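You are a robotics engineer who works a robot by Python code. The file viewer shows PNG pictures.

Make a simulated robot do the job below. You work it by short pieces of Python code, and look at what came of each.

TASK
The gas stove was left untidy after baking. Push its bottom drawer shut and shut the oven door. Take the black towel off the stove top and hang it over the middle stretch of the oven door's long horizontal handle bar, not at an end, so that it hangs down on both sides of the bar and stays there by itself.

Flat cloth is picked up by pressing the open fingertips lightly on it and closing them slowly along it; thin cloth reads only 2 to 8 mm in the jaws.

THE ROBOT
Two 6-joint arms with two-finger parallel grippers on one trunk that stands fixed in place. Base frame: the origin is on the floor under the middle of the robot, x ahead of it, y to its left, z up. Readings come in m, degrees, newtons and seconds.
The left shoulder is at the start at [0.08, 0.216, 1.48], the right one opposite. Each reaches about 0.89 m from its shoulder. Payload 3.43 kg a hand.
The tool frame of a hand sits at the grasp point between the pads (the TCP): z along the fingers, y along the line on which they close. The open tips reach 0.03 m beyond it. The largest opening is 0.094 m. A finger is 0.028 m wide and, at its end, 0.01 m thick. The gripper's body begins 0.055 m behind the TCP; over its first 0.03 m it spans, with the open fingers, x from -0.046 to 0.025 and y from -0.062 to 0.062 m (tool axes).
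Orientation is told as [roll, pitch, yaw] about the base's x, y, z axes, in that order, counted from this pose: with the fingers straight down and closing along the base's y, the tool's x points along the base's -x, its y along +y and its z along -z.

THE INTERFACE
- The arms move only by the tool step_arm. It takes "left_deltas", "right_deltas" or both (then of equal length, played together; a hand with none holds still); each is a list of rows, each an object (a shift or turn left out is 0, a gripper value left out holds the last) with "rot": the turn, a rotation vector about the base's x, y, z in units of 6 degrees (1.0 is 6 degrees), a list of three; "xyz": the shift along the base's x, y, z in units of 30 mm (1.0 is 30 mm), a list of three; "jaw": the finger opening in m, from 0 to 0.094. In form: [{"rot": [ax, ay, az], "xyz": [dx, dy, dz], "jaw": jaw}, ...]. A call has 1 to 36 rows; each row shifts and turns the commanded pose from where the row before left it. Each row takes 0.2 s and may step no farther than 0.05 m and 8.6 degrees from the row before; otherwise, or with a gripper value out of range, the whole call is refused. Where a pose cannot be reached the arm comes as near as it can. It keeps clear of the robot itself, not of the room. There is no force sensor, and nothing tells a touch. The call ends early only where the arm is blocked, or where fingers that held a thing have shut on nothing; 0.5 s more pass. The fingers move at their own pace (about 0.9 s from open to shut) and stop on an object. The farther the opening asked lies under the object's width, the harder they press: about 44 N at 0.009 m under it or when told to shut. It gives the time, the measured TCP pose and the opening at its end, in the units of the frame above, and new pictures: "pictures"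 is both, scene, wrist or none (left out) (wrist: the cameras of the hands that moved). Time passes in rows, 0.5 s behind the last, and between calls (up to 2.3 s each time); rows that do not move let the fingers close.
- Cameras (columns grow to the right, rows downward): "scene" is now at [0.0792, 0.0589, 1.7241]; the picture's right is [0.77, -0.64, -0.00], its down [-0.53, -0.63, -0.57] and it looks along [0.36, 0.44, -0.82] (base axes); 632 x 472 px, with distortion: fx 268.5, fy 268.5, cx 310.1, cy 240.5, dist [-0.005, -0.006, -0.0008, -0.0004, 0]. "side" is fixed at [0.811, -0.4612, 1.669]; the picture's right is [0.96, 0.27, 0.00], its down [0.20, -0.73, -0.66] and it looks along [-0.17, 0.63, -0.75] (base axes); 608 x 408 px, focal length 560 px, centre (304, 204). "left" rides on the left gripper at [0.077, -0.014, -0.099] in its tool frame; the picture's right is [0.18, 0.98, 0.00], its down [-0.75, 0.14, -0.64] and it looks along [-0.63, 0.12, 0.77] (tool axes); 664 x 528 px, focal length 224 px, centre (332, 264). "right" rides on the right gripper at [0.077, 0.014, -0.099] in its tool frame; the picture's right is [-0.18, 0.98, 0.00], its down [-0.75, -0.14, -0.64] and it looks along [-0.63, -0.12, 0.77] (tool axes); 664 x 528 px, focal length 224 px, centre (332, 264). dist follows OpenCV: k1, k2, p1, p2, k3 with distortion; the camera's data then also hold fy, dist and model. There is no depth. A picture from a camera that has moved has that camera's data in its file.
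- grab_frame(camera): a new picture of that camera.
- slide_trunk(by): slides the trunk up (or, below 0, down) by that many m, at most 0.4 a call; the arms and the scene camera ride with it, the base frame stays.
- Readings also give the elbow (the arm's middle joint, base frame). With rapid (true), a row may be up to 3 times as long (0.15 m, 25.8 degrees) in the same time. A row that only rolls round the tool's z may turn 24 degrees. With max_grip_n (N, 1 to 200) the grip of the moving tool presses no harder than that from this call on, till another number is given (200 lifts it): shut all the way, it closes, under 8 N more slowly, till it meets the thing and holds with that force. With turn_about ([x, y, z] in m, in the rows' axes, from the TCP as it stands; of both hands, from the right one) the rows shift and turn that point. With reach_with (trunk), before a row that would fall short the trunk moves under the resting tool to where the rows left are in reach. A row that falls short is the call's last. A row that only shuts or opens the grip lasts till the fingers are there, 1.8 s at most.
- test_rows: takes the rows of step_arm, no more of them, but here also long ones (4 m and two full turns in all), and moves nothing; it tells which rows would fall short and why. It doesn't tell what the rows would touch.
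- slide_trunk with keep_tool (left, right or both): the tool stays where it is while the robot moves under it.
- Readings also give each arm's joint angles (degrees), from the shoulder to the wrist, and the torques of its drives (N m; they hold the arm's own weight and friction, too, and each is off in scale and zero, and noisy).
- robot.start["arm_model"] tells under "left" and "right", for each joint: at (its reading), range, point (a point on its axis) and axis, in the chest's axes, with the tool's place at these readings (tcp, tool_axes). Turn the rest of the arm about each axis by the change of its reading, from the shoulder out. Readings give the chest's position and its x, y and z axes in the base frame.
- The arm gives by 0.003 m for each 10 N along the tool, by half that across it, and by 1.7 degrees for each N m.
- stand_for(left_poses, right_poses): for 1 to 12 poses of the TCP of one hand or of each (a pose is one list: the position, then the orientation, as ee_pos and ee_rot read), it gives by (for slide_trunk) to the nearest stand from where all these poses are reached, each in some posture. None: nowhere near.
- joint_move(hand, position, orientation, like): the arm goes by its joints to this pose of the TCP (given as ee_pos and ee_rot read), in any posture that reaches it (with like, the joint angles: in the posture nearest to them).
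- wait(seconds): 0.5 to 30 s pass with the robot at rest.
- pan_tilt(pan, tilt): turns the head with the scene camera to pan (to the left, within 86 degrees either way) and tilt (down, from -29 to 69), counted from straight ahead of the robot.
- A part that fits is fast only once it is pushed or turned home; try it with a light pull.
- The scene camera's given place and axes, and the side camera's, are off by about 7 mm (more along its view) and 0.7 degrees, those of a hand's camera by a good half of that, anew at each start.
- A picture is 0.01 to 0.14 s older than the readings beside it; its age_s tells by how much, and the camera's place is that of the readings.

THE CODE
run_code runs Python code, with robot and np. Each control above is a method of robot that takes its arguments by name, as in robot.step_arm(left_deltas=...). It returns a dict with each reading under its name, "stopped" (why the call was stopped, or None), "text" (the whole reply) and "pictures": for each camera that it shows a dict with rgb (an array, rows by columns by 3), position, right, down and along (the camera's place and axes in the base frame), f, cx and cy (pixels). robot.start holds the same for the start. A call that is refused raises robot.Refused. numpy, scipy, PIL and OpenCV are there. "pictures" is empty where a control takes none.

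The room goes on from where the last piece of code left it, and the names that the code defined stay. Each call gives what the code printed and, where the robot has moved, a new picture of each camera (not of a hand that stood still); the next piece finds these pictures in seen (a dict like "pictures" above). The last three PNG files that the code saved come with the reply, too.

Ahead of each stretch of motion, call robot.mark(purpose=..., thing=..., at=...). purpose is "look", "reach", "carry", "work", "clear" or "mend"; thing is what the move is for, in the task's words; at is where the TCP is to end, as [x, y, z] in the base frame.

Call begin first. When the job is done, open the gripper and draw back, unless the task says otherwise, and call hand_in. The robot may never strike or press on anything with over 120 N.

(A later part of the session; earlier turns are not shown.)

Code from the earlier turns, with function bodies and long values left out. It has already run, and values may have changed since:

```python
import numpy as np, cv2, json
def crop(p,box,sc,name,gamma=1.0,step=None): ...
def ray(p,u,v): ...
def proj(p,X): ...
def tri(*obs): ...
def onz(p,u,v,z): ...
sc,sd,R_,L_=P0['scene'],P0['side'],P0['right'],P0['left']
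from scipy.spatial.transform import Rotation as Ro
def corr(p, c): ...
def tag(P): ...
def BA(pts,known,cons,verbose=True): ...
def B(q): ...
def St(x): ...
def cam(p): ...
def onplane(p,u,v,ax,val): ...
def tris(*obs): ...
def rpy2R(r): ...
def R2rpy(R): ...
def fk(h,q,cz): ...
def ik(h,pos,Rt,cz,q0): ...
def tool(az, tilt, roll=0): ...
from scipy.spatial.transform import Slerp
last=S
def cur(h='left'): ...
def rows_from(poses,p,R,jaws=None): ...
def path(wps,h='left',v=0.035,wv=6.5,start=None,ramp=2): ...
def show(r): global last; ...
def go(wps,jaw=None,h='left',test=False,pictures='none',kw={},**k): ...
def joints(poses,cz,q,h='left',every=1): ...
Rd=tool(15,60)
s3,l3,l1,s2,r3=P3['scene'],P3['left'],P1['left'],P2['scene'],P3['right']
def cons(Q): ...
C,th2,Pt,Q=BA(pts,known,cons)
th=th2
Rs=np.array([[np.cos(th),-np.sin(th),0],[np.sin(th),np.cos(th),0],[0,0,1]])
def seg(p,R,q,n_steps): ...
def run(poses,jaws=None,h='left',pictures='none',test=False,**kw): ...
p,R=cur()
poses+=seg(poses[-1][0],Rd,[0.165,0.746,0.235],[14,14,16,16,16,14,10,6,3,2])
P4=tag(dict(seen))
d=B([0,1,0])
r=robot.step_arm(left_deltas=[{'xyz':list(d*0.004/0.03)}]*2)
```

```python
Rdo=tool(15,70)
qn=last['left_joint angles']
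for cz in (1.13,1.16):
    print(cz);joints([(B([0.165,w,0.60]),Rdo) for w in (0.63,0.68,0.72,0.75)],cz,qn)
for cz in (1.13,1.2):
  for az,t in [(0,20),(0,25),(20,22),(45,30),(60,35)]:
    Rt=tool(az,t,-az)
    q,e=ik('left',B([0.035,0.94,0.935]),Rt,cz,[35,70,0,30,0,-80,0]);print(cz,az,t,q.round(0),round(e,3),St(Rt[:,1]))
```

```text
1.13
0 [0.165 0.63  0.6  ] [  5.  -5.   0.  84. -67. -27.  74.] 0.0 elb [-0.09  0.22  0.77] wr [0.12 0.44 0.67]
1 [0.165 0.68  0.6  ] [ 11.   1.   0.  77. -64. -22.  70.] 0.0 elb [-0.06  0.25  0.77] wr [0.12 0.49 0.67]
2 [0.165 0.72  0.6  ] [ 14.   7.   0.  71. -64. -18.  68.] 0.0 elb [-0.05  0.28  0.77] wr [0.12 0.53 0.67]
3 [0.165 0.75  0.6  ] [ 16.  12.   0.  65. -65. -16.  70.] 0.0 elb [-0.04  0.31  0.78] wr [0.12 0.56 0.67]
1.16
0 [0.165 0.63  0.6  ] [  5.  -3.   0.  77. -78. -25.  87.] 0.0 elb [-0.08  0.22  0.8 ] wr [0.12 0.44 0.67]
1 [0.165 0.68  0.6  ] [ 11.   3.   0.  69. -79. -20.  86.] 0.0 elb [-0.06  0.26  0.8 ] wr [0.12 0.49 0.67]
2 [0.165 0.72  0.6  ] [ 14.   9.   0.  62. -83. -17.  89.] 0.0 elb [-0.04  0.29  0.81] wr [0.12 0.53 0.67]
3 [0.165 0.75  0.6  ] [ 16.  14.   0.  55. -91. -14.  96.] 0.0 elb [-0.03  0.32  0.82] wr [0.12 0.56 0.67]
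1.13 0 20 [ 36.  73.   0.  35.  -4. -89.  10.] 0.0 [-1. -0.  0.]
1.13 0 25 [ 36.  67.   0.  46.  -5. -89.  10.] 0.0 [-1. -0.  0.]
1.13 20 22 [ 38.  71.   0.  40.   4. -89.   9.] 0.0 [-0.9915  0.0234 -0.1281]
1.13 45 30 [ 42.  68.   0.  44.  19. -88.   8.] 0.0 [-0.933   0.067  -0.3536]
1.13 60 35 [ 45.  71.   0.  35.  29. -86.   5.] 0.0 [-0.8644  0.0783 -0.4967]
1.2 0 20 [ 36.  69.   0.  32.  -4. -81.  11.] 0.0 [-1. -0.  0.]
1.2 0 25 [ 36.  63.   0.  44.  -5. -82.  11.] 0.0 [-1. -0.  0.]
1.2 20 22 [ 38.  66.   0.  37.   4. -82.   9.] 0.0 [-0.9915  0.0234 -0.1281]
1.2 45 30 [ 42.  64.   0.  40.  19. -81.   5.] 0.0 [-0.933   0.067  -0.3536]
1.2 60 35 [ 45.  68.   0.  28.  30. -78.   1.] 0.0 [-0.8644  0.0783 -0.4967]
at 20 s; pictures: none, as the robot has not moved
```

```python
robot.mark(purpose='clear',thing='bottom drawer',at=list(B([0.165,0.625,0.25])))
r=go([([0.165,0.625,0.25],Rdo)])
robot.mark(purpose='reach',thing='oven door',at=list(B([0.165,0.625,0.60])))
if St(cur()[0])[1]<0.645:
    r=robot.slide_trunk(by=0.35);show(r)
```

```text
stopped None t 21.9 L stove [0.166  0.633  0.2493] rot [0.3, -70.1, 31.6] open 0.0 
 q [5.1, -3.3, 0.0, 78.5, -74.8, -26.0, 82.8] tq [0.29, 8.96, 0.01, 7.98, -0.56, 0.07, 0.21] chest [0.0002, -0.0001, 0.8007]
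stopped None t 26.7 L stove [0.1668 0.6328 0.5988] rot [0.4, -70.0, 31.5] open 0.0 
 q [5.1, -3.3, 0.0, 78.6, -74.5, -26.1, 82.5] tq [0.28, 8.78, -0.15, 8.22, -0.43, 0.05, 0.13] chest [0.0002, -0.0002, 1.1491]
at 27 s; pictures: scene, right, left, side
```

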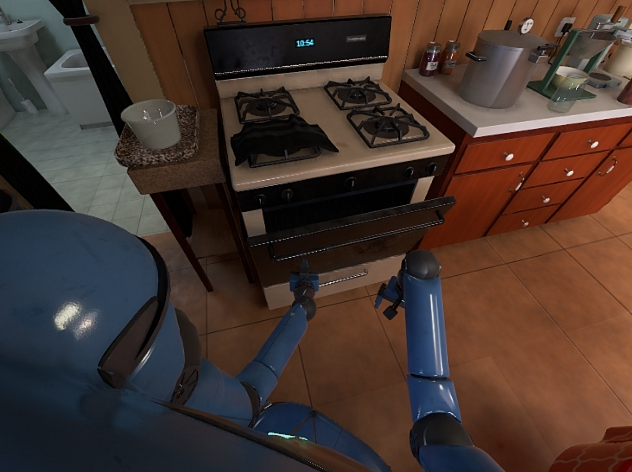

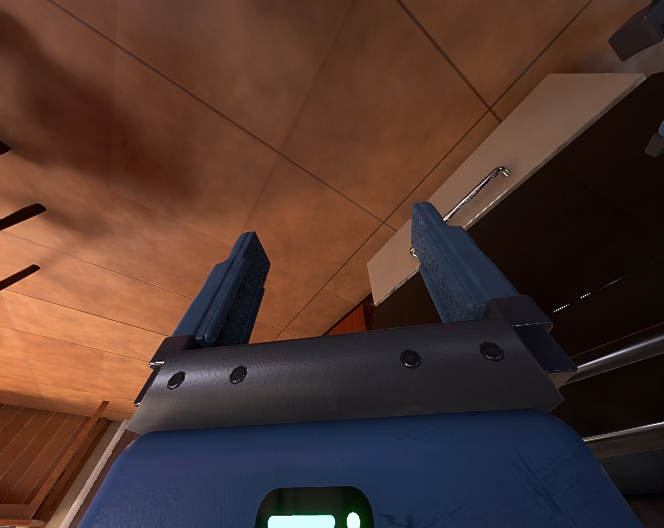

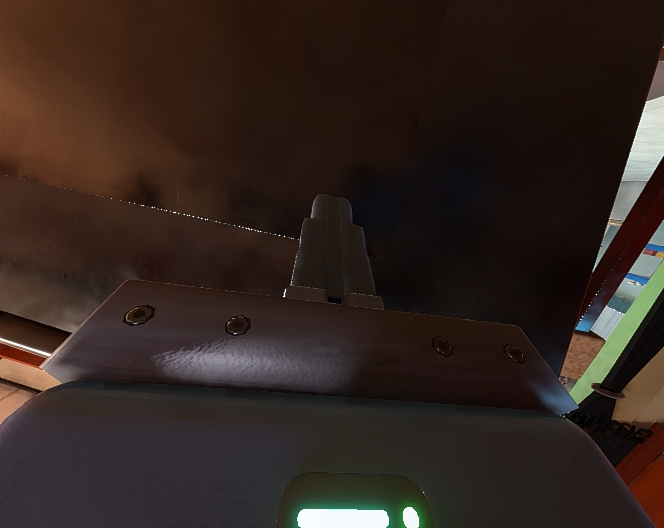

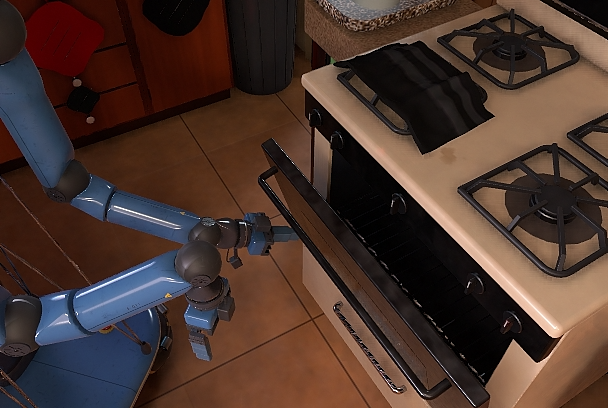

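```python
P5=tag(dict(seen))
ws=[0.645,0.658,0.671,0.685,0.699,0.712,0.724,0.734,0.741,0.746,0.750]
poses=[(B([0.166,w,np.interp(w,[0.66,0.70,0.745],[0.60,0.609,0.614])]),Rdo) for w in ws]
robot.mark(purpose='work',thing='oven door',at=list(poses[-1][0]))
r=run(poses);cmd=poses[-1]
```

```text
stopped None t 29.2 L stove [0.1632 0.7437 0.6156] rot [0.8, -70.2, 30.8] open 0.0 
 q [16.0, 10.8, 0.0, 64.5, -68.7, -15.7, 73.1] tq [2.54, 20.01, 0.12, 9.02, -0.39, 0.49, 0.22] chest [-0.0012, -0.0011, 1.1485]
at 29 s; pictures: scene, left, side
```

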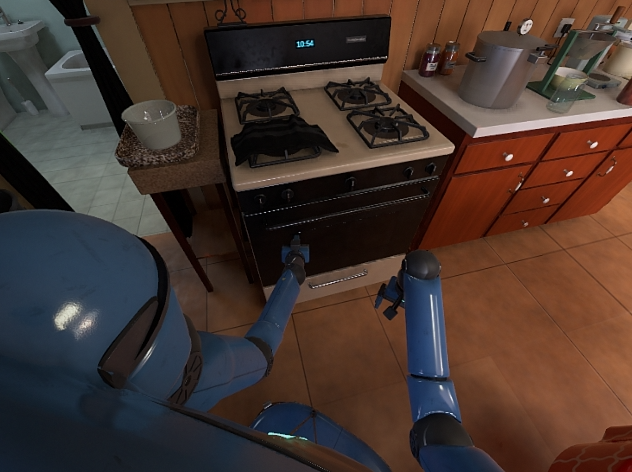

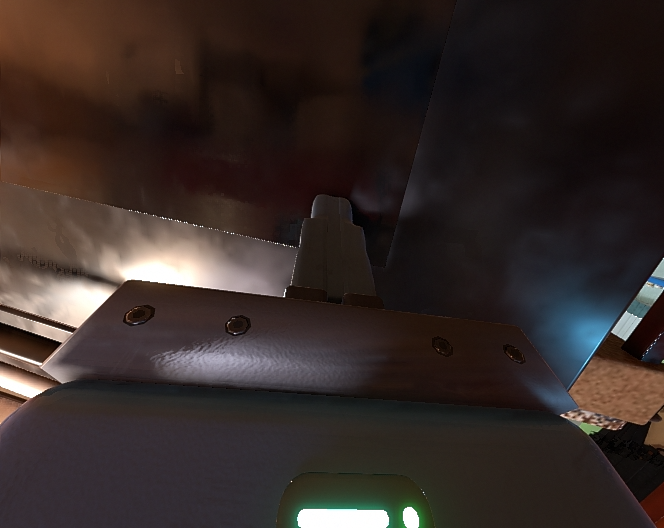

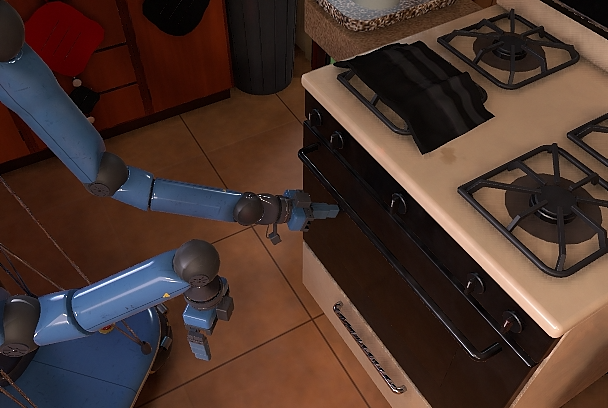

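```python
P6=tag(dict(seen))
def avg(camera,n=4):
    ps=[robot.grab_frame(camera=camera)['pictures'][camera] for _ in range(n)]
    p=dict(ps[-1]);p['rgb']=np.mean([x['rgb'].astype(np.float32) for x in ps],0);p['name']=camera;return p
s6=avg('scene');d6=avg('side')
crop(d6,(280,90,570,408),3.4,'a.png',0.5,20)
crop(s6,(210,90,460,250),4.4,'b.png',0.5,10)
crop(d6,(315,25,505,165),5.8,'c.png',0.45,10)
```

```text
at 29 s; pictures: a.png, b.png, c.png
```

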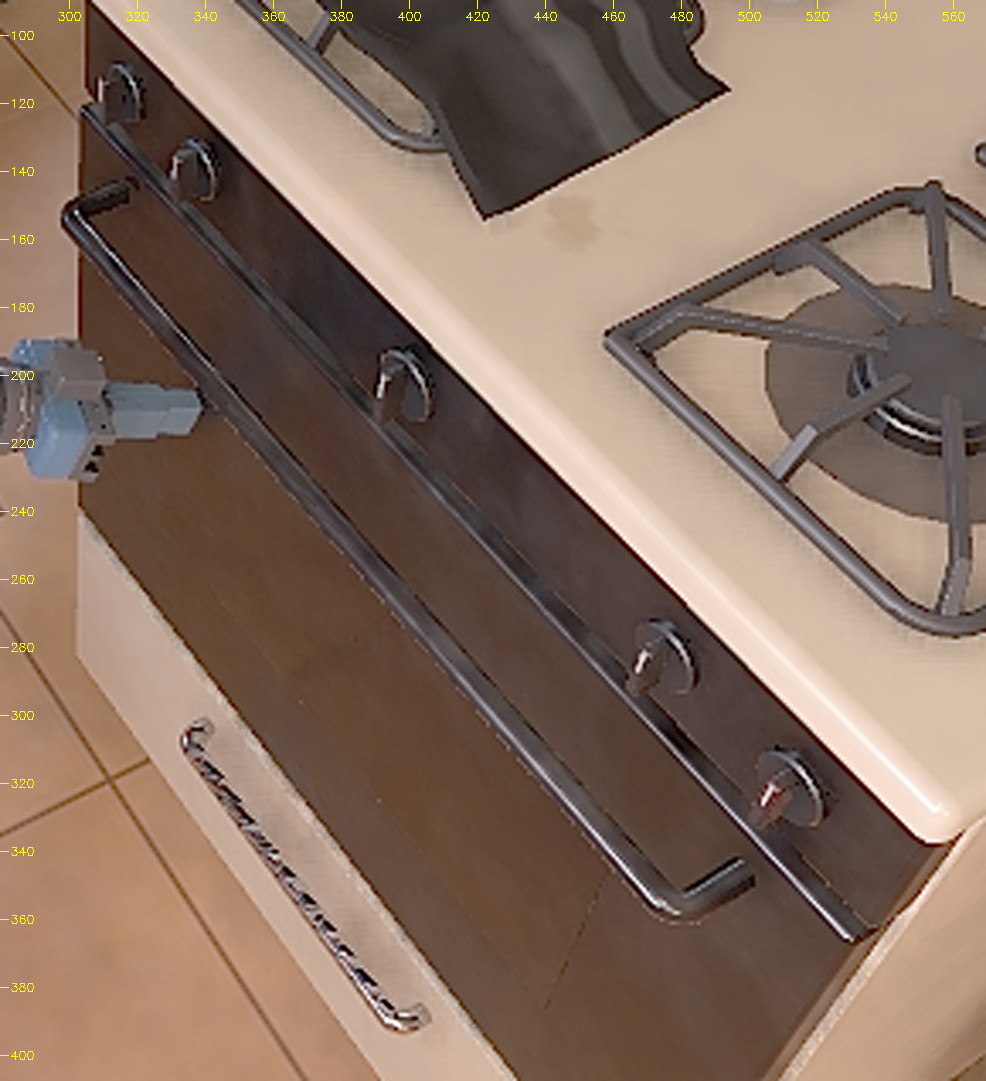

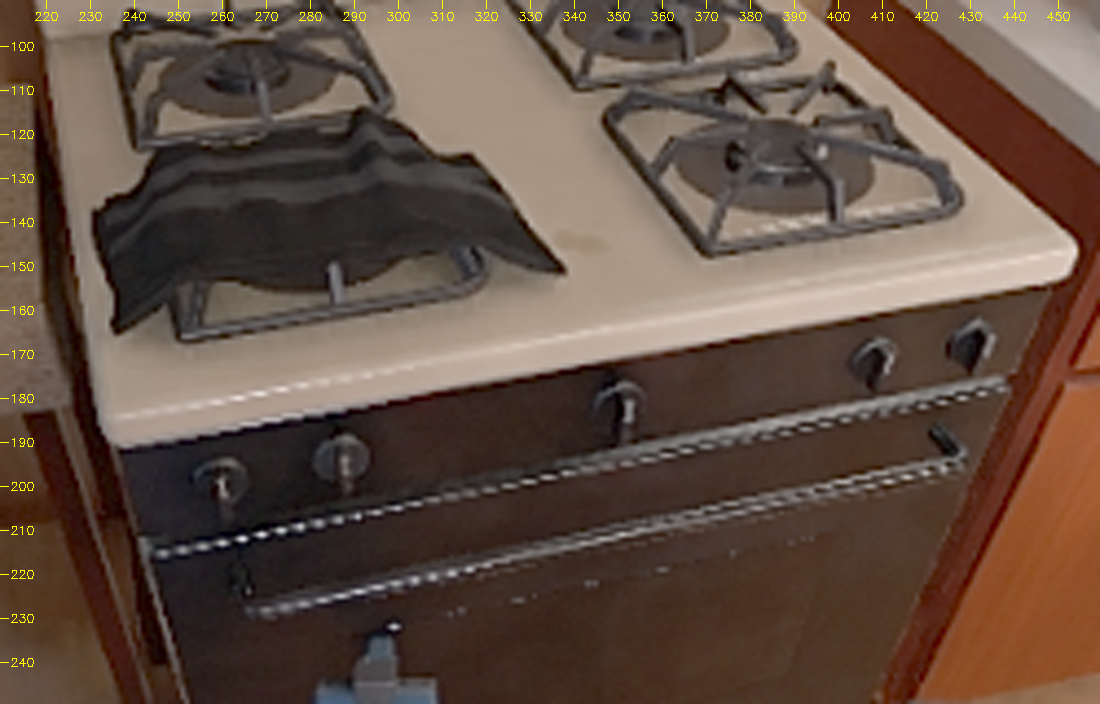

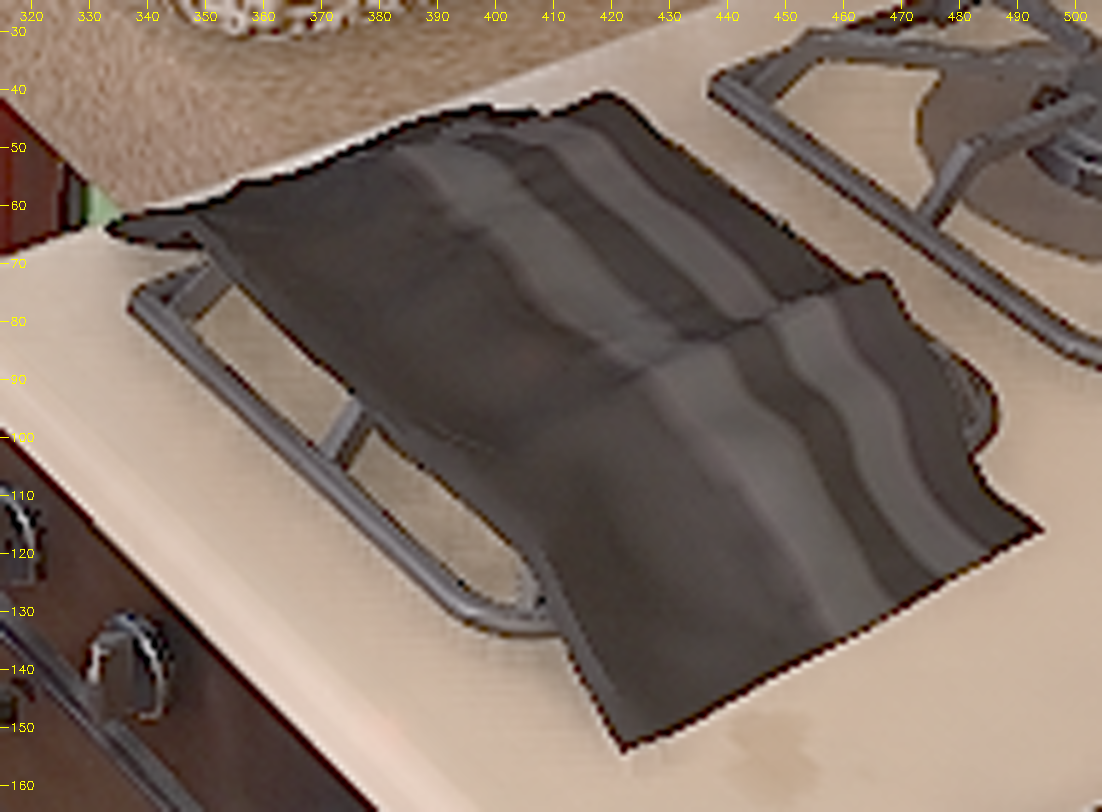

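```python
print('hL',tris((d6,300.5,153),(s6,266,228.7)),'hR',tris((d6,478,357.5),(s6,428,194.5)))
print('post R',tris((d6,499,345),(s6,422.5,187)))
print('door TFL',tris((d6,303,122.5),(s6,242.5,216)),'TFR',tris((d6,531,367),(s6,439,177.5)))
print('prong front-mid top',tris((d6,377,95),(s6,285.3,149)),'foot',tris((d6,371,106),(s6,286,160)))
print('grate FL',tris((d6,338,77),(s6,251,165.5)))
print('towel on FL prong',tris((d6,349,62),(s6,252,152)))
print('towel BR peak',tris((d6,466,72),(s6,291,114.5)),'BL peak',tris((d6,419,41),(s6,246,123)))
print('right grate left prong',tris((d6,515,164),(s6,362,122)),'front prong',tris((d6,518,218),(s6,399,131)),'diag',tris((d6,479,182),(s6,373,136.5)))
for px in [(235.5,165),(235,153),(231.5,148),(231,138),(238,133)]: print(px,onplane(s6,*px,2,0.908))
print('side table',tris((s2,216,107),(sc,312,132)),tris((s2,221,161),(sc,307,185)))
crop(s3,(180,0,370,60),5.8,'a.png',0.45,10)
crop(l1,(350,200,490,280),7.5,'b.png',0.45,10)
```

```text
hL (array([0.0616, 0.7321, 0.7307]), [0.001, 0.001]) hR (array([0.6784, 0.731 , 0.7352]), [0.0014, 0.0014])
post R (array([0.681 , 0.7775, 0.7363]), [0.0006, 0.0006])
door TFL (array([-0.0052,  0.7809,  0.7592]), [0.0017, 0.0017]) TFR (array([0.7453, 0.7806, 0.7638]), [0.0012, 0.0012])
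prong front-mid top (array([0.1734, 0.8548, 0.9346]), [0.0039, 0.0039]) foot (array([0.1699, 0.8444, 0.9045]), [0.0015, 0.0015])
grate FL (array([0.0571, 0.8342, 0.9124]), [0.0011, 0.0011])
towel on FL prong (array([0.0677, 0.8531, 0.9485]), [0.0012, 0.0012])
towel BR peak (array([0.2336, 1.0395, 0.9565]), [0.0003, 0.0003]) BL peak (array([0.0728, 1.0458, 0.9434]), [0.0019, 0.0019])
right grate left prong (array([0.4733, 0.9511, 0.9351]), [0.0035, 0.0035]) front prong (array([0.571 , 0.8595, 0.9347]), [0.0026, 0.0026]) diag (array([0.4741, 0.8602, 0.932 ]), [0.0003, 0.0003])
(235.5, 165) [0.0101 0.8589 0.908 ]
(235, 153) [0.0149 0.9279 0.908 ]
(231.5, 148) [0.0063 0.9619 0.908 ]
(231, 138) [0.0102 1.0282 0.908 ]
(238, 133) [0.0375 1.0563 0.908 ]
side table (array([-0.037 ,  1.4173,  0.8458]), [0.0007, 0.0007]) (array([-0.0474,  1.0607,  0.7938]), [0.0013, 0.0013])
at 29 s; pictures: a.png, b.png
```

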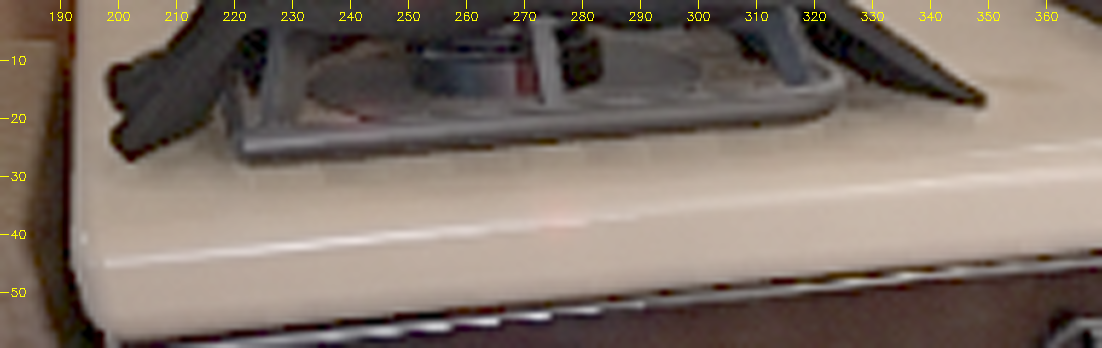

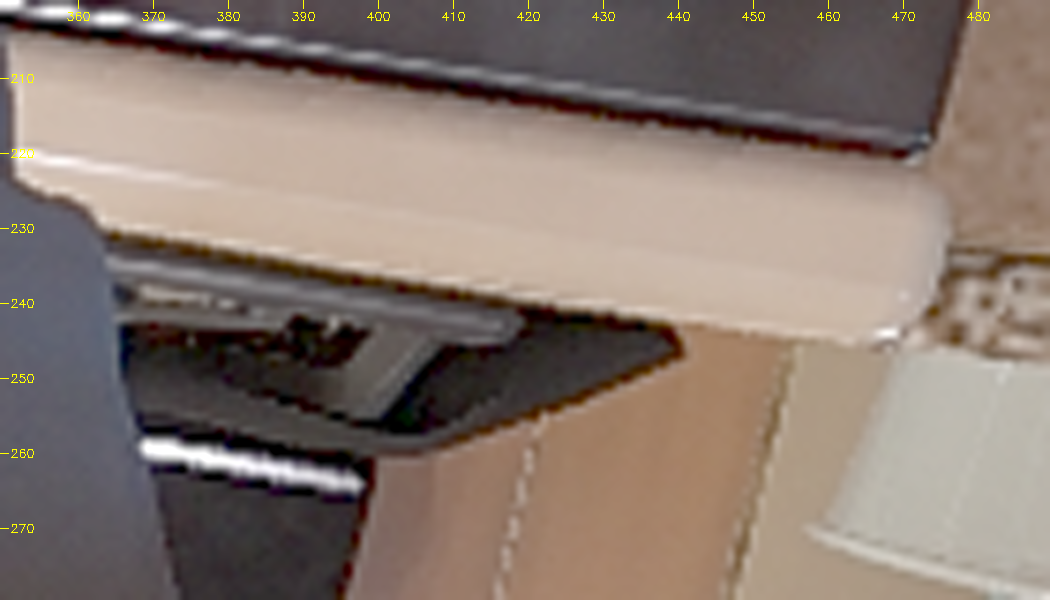

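```python
def pickR(s,t):
    s,t=np.radians([s,t]);y=np.array([-np.cos(s),0,-np.sin(s)]);z=np.cos(t)*np.array([np.sin(s),0,-np.cos(s)])+np.sin(t)*np.array([0,1,0])
    return Rs@np.stack([np.cross(y,z),y,z],1)
Rp=pickR(24,23)
wps=[([0.155,0.645,0.65],tool(15,62)),([0.11,0.63,0.85],tool(20,42,-10)),([0.05,0.72,1.02],pickR(20,26)),([0.0,0.90,1.04],Rp)]
poses,p,R=path(wps,start=cmd,v=0.04)
rows=rows_from(poses,p,R,[None]*4+[0.088]*(len(poses)-4))
print(len(rows),robot.test_rows(left_deltas=rows)['text']);q=joints(poses,1.149,last['left_joint angles'],every=2)
```

```text
20 left hand would fall short: row 12, 13, 14 (row 12: joint 5 at its end (1 is at the shoulder); short by 0.04 m and 4.0 degrees; another posture of the arm reaches the last pose; with reach_with the robot looks for a place from which the rows are in reach)
0 [0.165 0.733 0.616] [ 15.   9.   0.  68. -61. -17.  66.] 0.0 elb [-0.04  0.29  0.8 ] wr [0.12 0.55 0.69]
2 [0.159 0.661 0.635] [ 10.  -2.   0.  88. -42. -30.  48.] 0.0 elb [-0.08  0.23  0.79] wr [0.11 0.48 0.72]
4 [0.148 0.639 0.681] [ 10.  -5.   0. 103. -25. -45.  32.] 0.0 elb [-0.09  0.21  0.78] wr [0.1  0.47 0.79]
6 [0.131 0.632 0.763] [ 14.  -2.   0. 119. -13. -68.  20.] 0.0 elb [-0.08  0.23  0.79] wr [0.08 0.48 0.89]
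8 [0.111 0.63  0.847] [ 18.   7.   0. 129.  -6. -94.  15.] 0.0 elb [-0.05  0.28  0.79] wr [0.06 0.5  1.  ]
10 [0.089 0.648 0.927] [  25.   21.    0.  131.    2. -114.   18.] 0.0 elb [-0.03  0.37  0.82] wr [0.04 0.53 1.09]
11 [0.076 0.667 0.966] [  29.   26.    0.  129.    7. -115.   21.] 0.096 elb [-0.03  0.39  0.84] wr [0.02 0.55 1.11]
12 [0.064 0.69  0.999] [  33.   31.    0.  125.   12. -115.   24.] 0.168 elb [-0.04  0.43  0.86] wr [-0.    0.58  1.14]
13 [0.052 0.715 1.018] [  36.   36.    0.  120.   17. -115.   27.] 0.199 elb [-0.05  0.45  0.88] wr [-0.02  0.61  1.15]
14 [0.041 0.741 1.025] [  39.   41.    0.  113.   19. -115.   27.] 0.177 elb [-0.05  0.47  0.9 ] wr [-0.03  0.64  1.17]
15 [0.031 0.774 1.031] [  41.   46.    0.  105.   21. -115.   26.] 0.129 elb [-0.06  0.5   0.92] wr [-0.04  0.68  1.18]
16 [0.02  0.812 1.036] [  42.   52.    0.   94.   21. -115.   24.] 0.054 elb [-0.07  0.52  0.96] wr [-0.05  0.73  1.2 ]
18 [0.003 0.884 1.04 ] [  45.   63.    0.   71.   22. -107.   18.] 0.0 elb [-0.08  0.55  1.02] wr [-0.07  0.8   1.21]
19 [0.   0.9  1.04] [  45.   65.    0.   66.   22. -105.   17.] 0.0 elb [-0.08  0.56  1.03] wr [-0.08  0.82  1.21]
at 29 s; pictures: scene, side
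```

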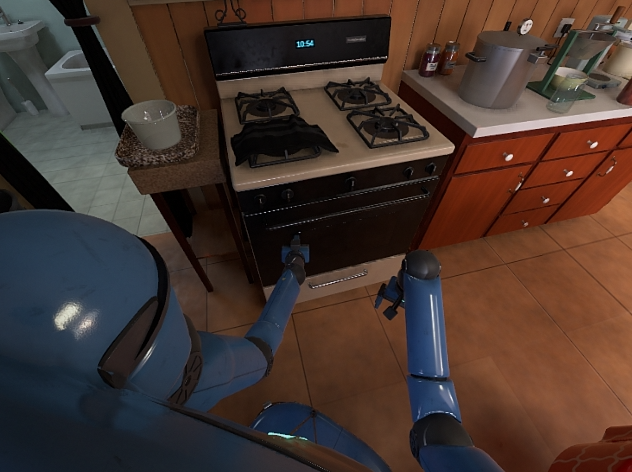

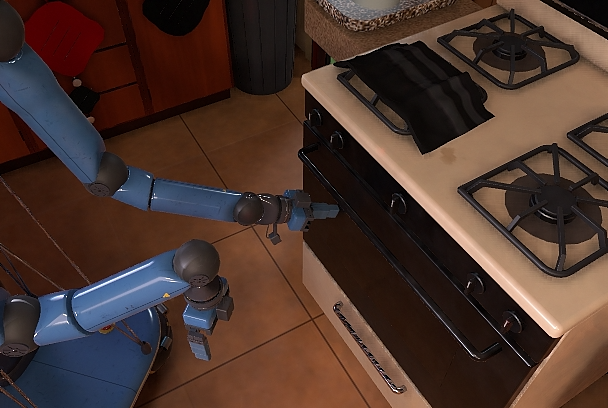

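```python
def hangR(phi,t=23):
    ph,t=np.radians([phi,t]);y=np.array([0,np.cos(ph),np.sin(ph)]);z=np.array([np.sin(t),np.cos(t)*np.sin(ph),-np.cos(t)*np.cos(ph)])
    return Rs@np.stack([np.cross(y,z),y,z],1)
wps=[([0.155,0.645,0.65],tool(15,66)),([0.11,0.635,0.85],tool(18,56,-5)),([0.055,0.73,1.01],pickR(22,42)),([0.0,0.90,1.04],Rp)]
poses,p,R=path(wps,start=cmd,v=0.04)
rows=rows_from(poses,p,R,[None]*4+[0.088]*(len(poses)-4))
print(len(rows),robot.test_rows(left_deltas=rows)['text']);q=joints(poses,1.149,last['left_joint angles'],every=3)
w2=[([0.06,0.945,0.96],Rp),([0.09,0.92,1.07],pickR(24,32)),([0.18,0.84,1.2],None),([0.28,0.73,1.18],hangR(70)),([0.28,0.73,0.95],hangR(70)),([0.35,0.66,0.83],hangR(80)),([0.37,0.61,0.72],hangR(90)),([0.37,0.64,0.66],hangR(100))]
w2[2]=(w2[2][0],Slerp([0,1],Ro.from_matrix([w2[1][1],w2[3][1]]))(0.55).as_matrix())
ps,_,_=path(w2,start=poses[-1]);q=joints(ps,1.149,q,every=3)
```

```text
20 every row is in reach
0 [0.165 0.734 0.616] [ 15.   9.   0.  67. -64. -17.  69.] 0.0 elb [-0.04  0.29  0.8 ] wr [0.12 0.55 0.69]
3 [0.154 0.645 0.652] [  9.  -5.   0.  93. -43. -31.  49.] 0.0 elb [-0.09  0.21  0.78] wr [0.11 0.46 0.74]
6 [0.132 0.637 0.758] [ 13.  -6.   0. 117. -19. -53.  23.] 0.0 elb [-0.09  0.21  0.78] wr [0.08 0.47 0.86]
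9 [0.103 0.638 0.878] [ 19.   4.   0. 133.  -8. -83.  15.] 0.0 elb [-0.06  0.26  0.79] wr [0.05 0.48 1.  ]
12 [0.07  0.697 0.985] [  29.   27.    0.  130.    3. -108.   22.] 0.0 elb [-0.03  0.4   0.84] wr [0.01 0.55 1.12]
15 [0.035 0.781 1.026] [  39.   44.    0.  109.   15. -113.   26.] 0.0 elb [-0.05  0.49  0.91] wr [-0.03  0.66  1.18]
18 [0.004 0.885 1.04 ] [  45.   62.    0.   72.   22. -107.   19.] 0.0 elb [-0.08  0.55  1.01] wr [-0.07  0.8   1.21]
19 [0.   0.9  1.04] [  45.   65.    0.   66.   22. -105.   17.] 0.0 elb [-0.08  0.56  1.03] wr [-0.08  0.82  1.21]
0 [0.008 0.908 1.023] [  45.   65.    0.   63.   22. -102.   16.] 0.0 elb [-0.08  0.56  1.03] wr [-0.07  0.83  1.2 ]
3 [0.058 0.945 0.96 ] [ 40.  68.   0.  45.  19. -86.  14.] 0.0 elb [-0.05  0.56  1.05] wr [-0.02  0.86  1.13]
6 [0.085 0.925 1.054] [ 37.  67.   0.  62.  15. -94.  22.] 0.0 elb [-0.03  0.55  1.04] wr [0.01 0.82 1.22]
9 [0.111 0.902 1.116] [ 33.  69.   0.  70.   8. -98.  12.] 0.0 elb [-0.01  0.55  1.05] wr [0.05 0.78 1.27]
12 [0.136 0.881 1.164] [  28.   70.    0.   76.    1. -101.   -3.] 0.0 elb [0.02 0.55 1.06] wr [0.09 0.74 1.31]
15 [0.162 0.857 1.194] [  24.   69.    0.   83.   -5. -100.  -20.] 0.0 elb [0.05 0.54 1.06] wr [0.12 0.7  1.32]
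18 [0.193 0.826 1.2  ] [ 19.  65.   0.  91.  -9. -98. -36.] 0.0 elb [0.07 0.52 1.03] wr [0.14 0.66 1.31]
21 [0.239 0.776 1.195] [ 12.  60.   0. 100. -15. -96. -53.] 0.0 elb [0.1  0.48 1.  ] wr [0.18 0.6  1.28]
24 [0.275 0.735 1.186] [  6.  54.   0. 107. -17. -92. -69.] 0.0 elb [0.11 0.45 0.97] wr [0.2  0.56 1.26]
27 [0.28  0.73  1.148] [  6.  48.   0. 110. -15. -87. -76.] 0.0 elb [0.1  0.43 0.93] wr [0.2  0.55 1.21]
30 [0.28  0.73  1.026] [  6.  32.   0. 110. -16. -72. -72.] 0.0 elb [0.05 0.38 0.86] wr [0.2  0.55 1.09]
33 [0.288 0.723 0.921] [  5.  21.   0. 104. -21. -54. -65.] 0.0 elb [0.02 0.33 0.82] wr [0.21 0.54 0.98]
36 [0.345 0.668 0.844] [ -6.  16.   0.  93. -47. -41. -41.] 0.0 elb [0.02 0.29 0.81] wr [0.26 0.48 0.88]
39 [0.368 0.617 0.753] [-14.  13.   0.  76. -87. -37.  -1.] 0.0 elb [0.01 0.27 0.8 ] wr [0.29 0.43 0.76]
42 [0.37  0.632 0.67 ] [ -12.   27.    0.   31. -133.  -52.   48.] 0.0 elb [0.08 0.31 0.84] wr [0.29 0.45 0.64]
43 [0.37 0.64 0.66] [ -11.   35.    0.   12. -140.  -59.   58.] 0.022 elb [0.11 0.34 0.87] wr [0.29 0.45 0.63]
at 29 s; pictures: scene, side
```

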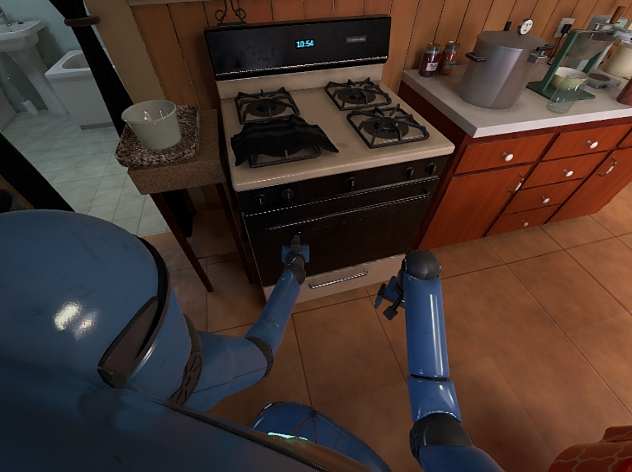

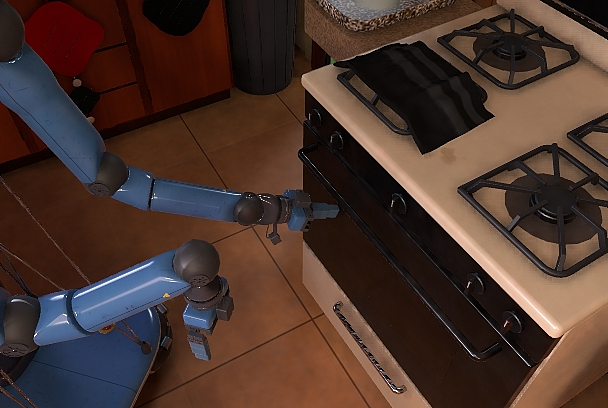

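```python
robot.mark(purpose='reach',thing='black towel',at=list(poses[-1][0]))
r=robot.step_arm(left_deltas=rows);show(r);cmd=poses[-1]
l7=avg('left');s7=avg('scene');d7=avg('side')
crop(l7,(60,20,560,400),2.2,'a.png',0.5,20)
```

```text
stopped None t 33.5 L stove [-0.0011  0.9002  1.0401] rot [-26.2, -20.5, 56.3] open 0.0886 
 q [45.6, 65.4, 0.0, 65.6, 22.8, -104.7, 16.9] tq [-0.44, 25.17, 0.06, 6.72, 0.31, 0.57, 0.22] chest [0.0001, 0.0004, 1.1498]
at 34 s; pictures: scene, left, side, a.png
```

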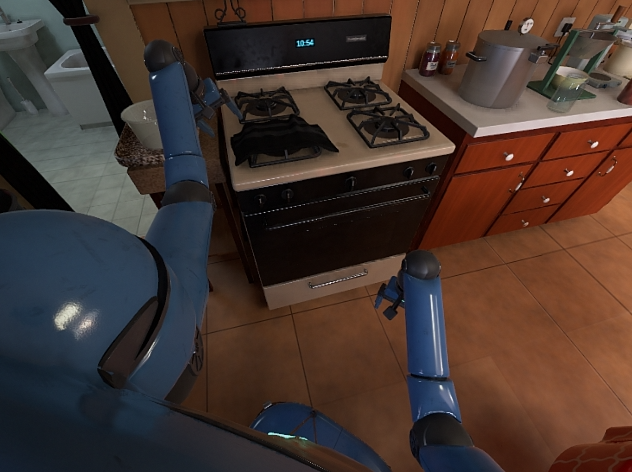

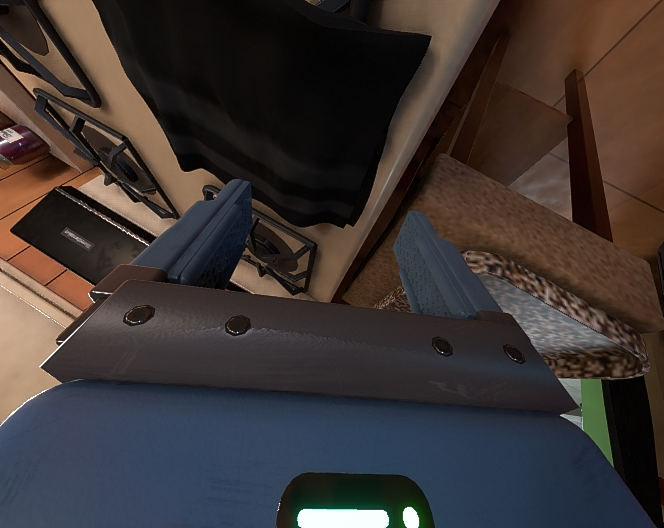

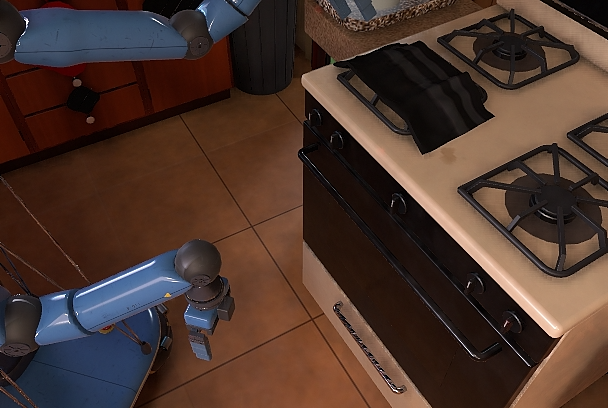

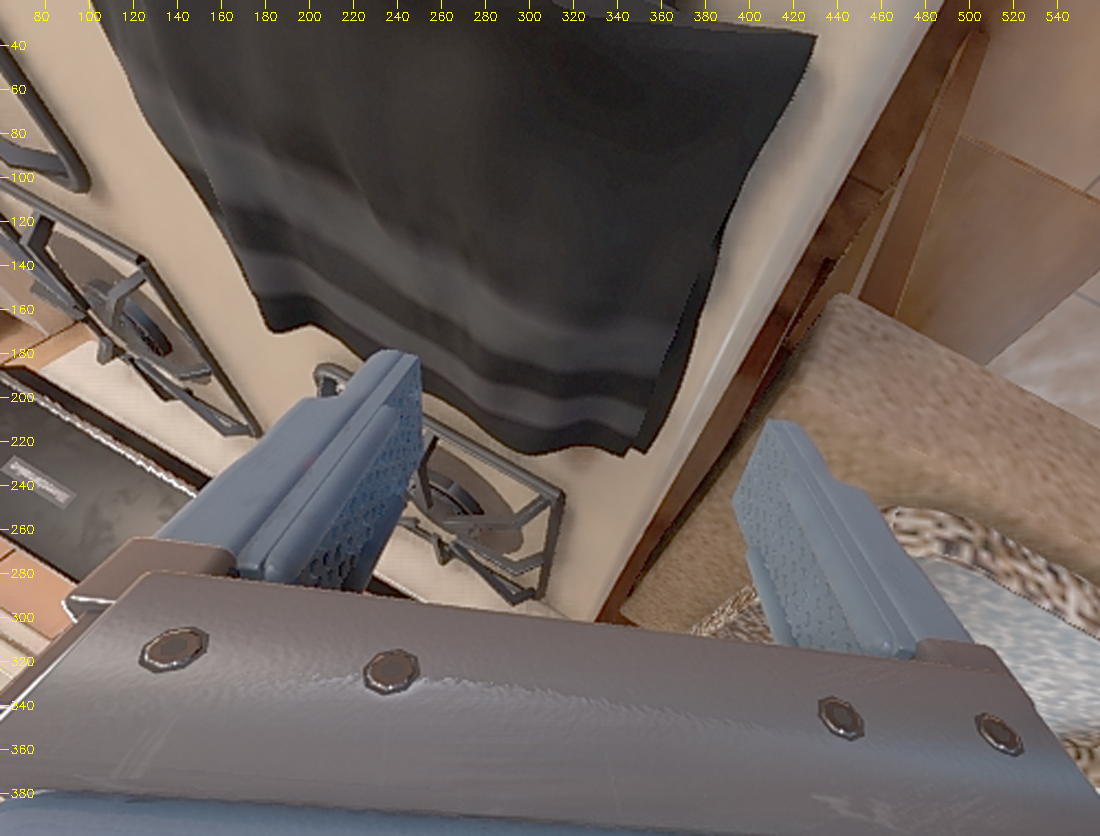

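```python
def crop2(p,box,sc,name,lo=0,hi=70,step=10):
    im=np.clip((p['rgb'].astype(np.float32)-lo)/(hi-lo),0,1)*255
    crop(im,box,sc,name,0.8,step)
l7=avg('left',10);d7=avg('side',10);s7=avg('scene',10)
crop2(l7,(240,0,460,245),4.4,'a.png',0,60,20)
crop2(d7,(320,30,505,160),5.8,'b.png',5,60)
crop2(s7,(222,105,345,175),8.8,'c.png',0,60)
print('FL',tris((l7,431,36),(s7,235,165),(d7,332.5,64),(s3,201,26.5)))
print('BL lower',tris((l7,353,225),(s7,231,138)),onplane(l7,353,225,2,0.905),onplane(l7,345,227,2,0.915))
print('BL peak',tris((l7,298,226),(d7,419,41),(s7,246,123)),'BR peak',tris((l7,183,170),(d7,466,72),(s7,291,114.5)))
for px in [(420,65),(400,100),(388,125),(382,150),(372,180),(362,205)]: print(px,onplane(l7,*px,2,0.905),onplane(l7,*px,2,0.915))
print('stove edge',[onplane(l7,*px,2,0.895) for px in [(490,10),(430,120),(340,285)]])
```

```text
FL (array([0.0102, 0.8508, 0.9107]), [0.001, 0.0018, 0.001, 0.003])
BL lower (array([0.0102, 1.053 , 0.8937]), [0.0007, 0.0007]) [0.0094 1.0399 0.905 ] [0.0168 1.0391 0.915 ]
BL peak (array([0.0718, 1.0476, 0.9421]), [0.0016, 0.002, 0.001]) BR peak (array([0.2343, 1.038 , 0.9579]), [0.0023, 0.0007, 0.0022])
(420, 65) [0.0094 0.866  0.905 ] [0.008  0.8629 0.915 ]
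(400, 100) [0.0131 0.8884 0.905 ] [0.0116 0.8842 0.915 ]
(388, 125) [0.0146 0.9078 0.905 ] [0.013  0.9026 0.915 ]
(382, 150) [0.0114 0.9291 0.905 ] [0.01   0.9227 0.915 ]
(372, 180) [0.0092 0.9626 0.905 ] [0.0079 0.9545 0.915 ]
(362, 205) [0.0087 1.0002 0.905 ] [0.0074 0.9902 0.915 ]
stove edge [array([-0.0134,  0.8363,  0.895 ]), array([-0.0134,  0.8961,  0.895 ]), array([-0.0137,  1.2484,  0.895 ])]
at 34 s; pictures: a.png, b.png, c.png
```

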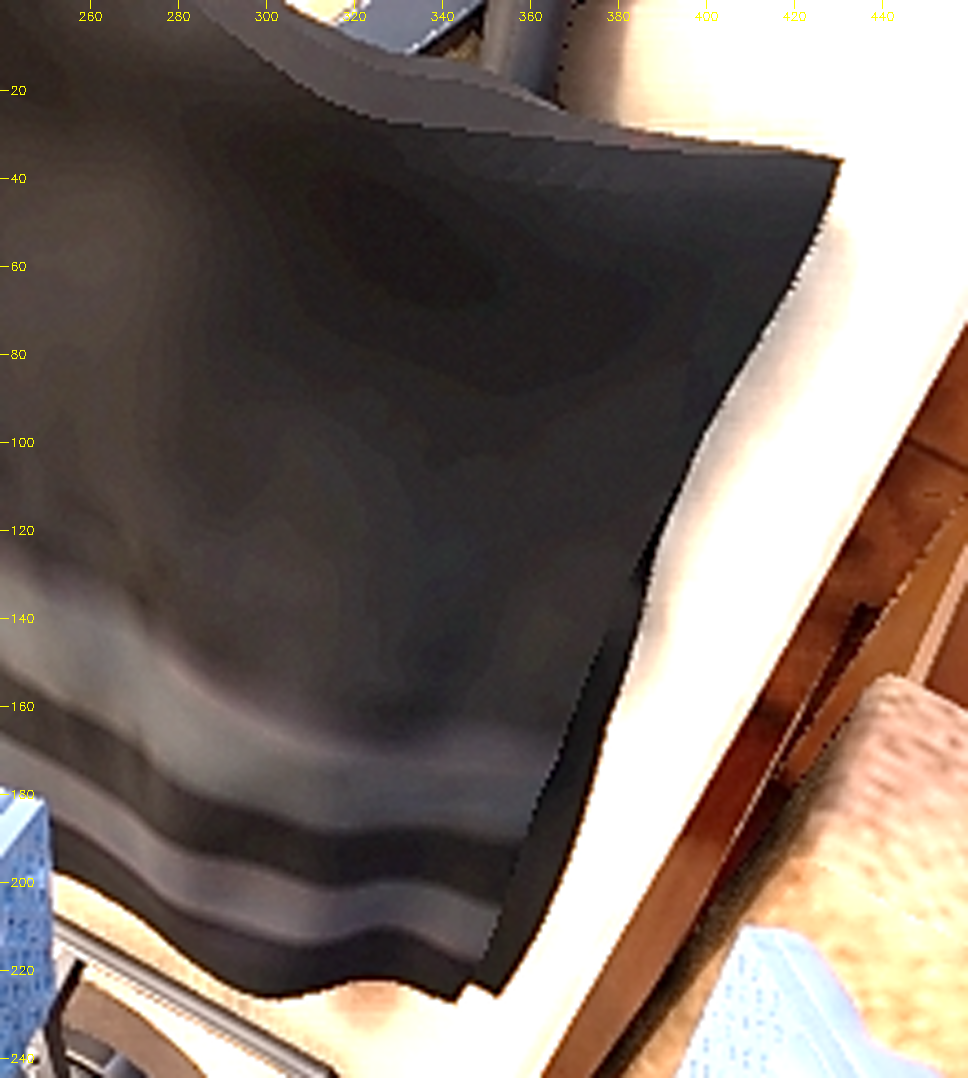

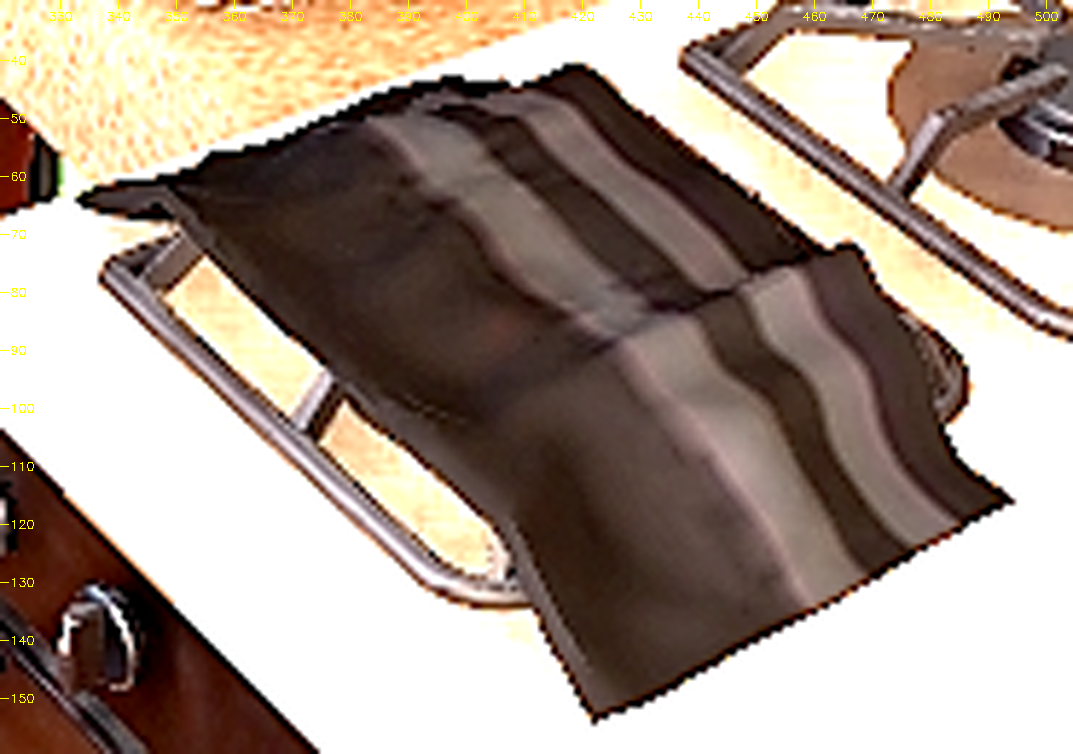

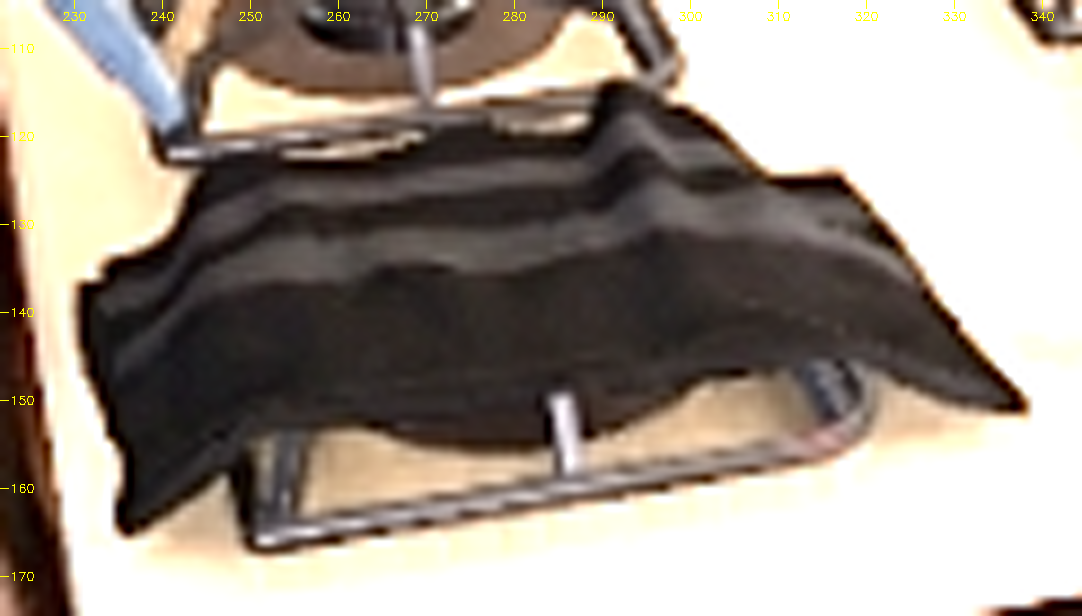

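```python
print('frame left bar',onplane(l7,350,10,2,0.908),onplane(l7,366,10,2,0.908))
crop(d7,(450,130,608,285),6.8,'a.png',0.6,10)
crop(l7,(235,200,335,310),9,'b.png',0.5,10)
crop(l7,(200,160,450,300),4.4,'c.png',0.6,10)
p,R=cur()
for sy in (1,-1):
    print([proj(cam(l7),p+R@np.array([x,sy*(0.0443+dy),0.03]))[0].round(1) for x in (0.014,-0.014) for dy in (0,0.01)])
    print([proj(l7,p+R@np.array([x,sy*(0.0443+dy),0.03]))[0].round(1) for x in (0.014,-0.014) for dy in (0,0.01)])
```

```text
frame left bar [0.0632 0.8554 0.908 ] [0.0528 0.8525 0.908 ]
[array([406.9, 208.4]), array([422.9, 211.2]), array([390.4, 246.7]), array([404.6, 248.9])]
[array([402.5, 223.6]), array([416.9, 226. ]), array([387.8, 257. ]), array([400.8, 258.9])]
[array([251.8, 181. ]), array([232.5, 177.6]), array([253.8, 225.8]), array([237. , 223.2])]
[array([263.2, 199.8]), array([246.1, 196.9]), array([263.6, 238.3]), array([248.5, 236. ])]
at 34 s; pictures: a.png, b.png, c.png
```

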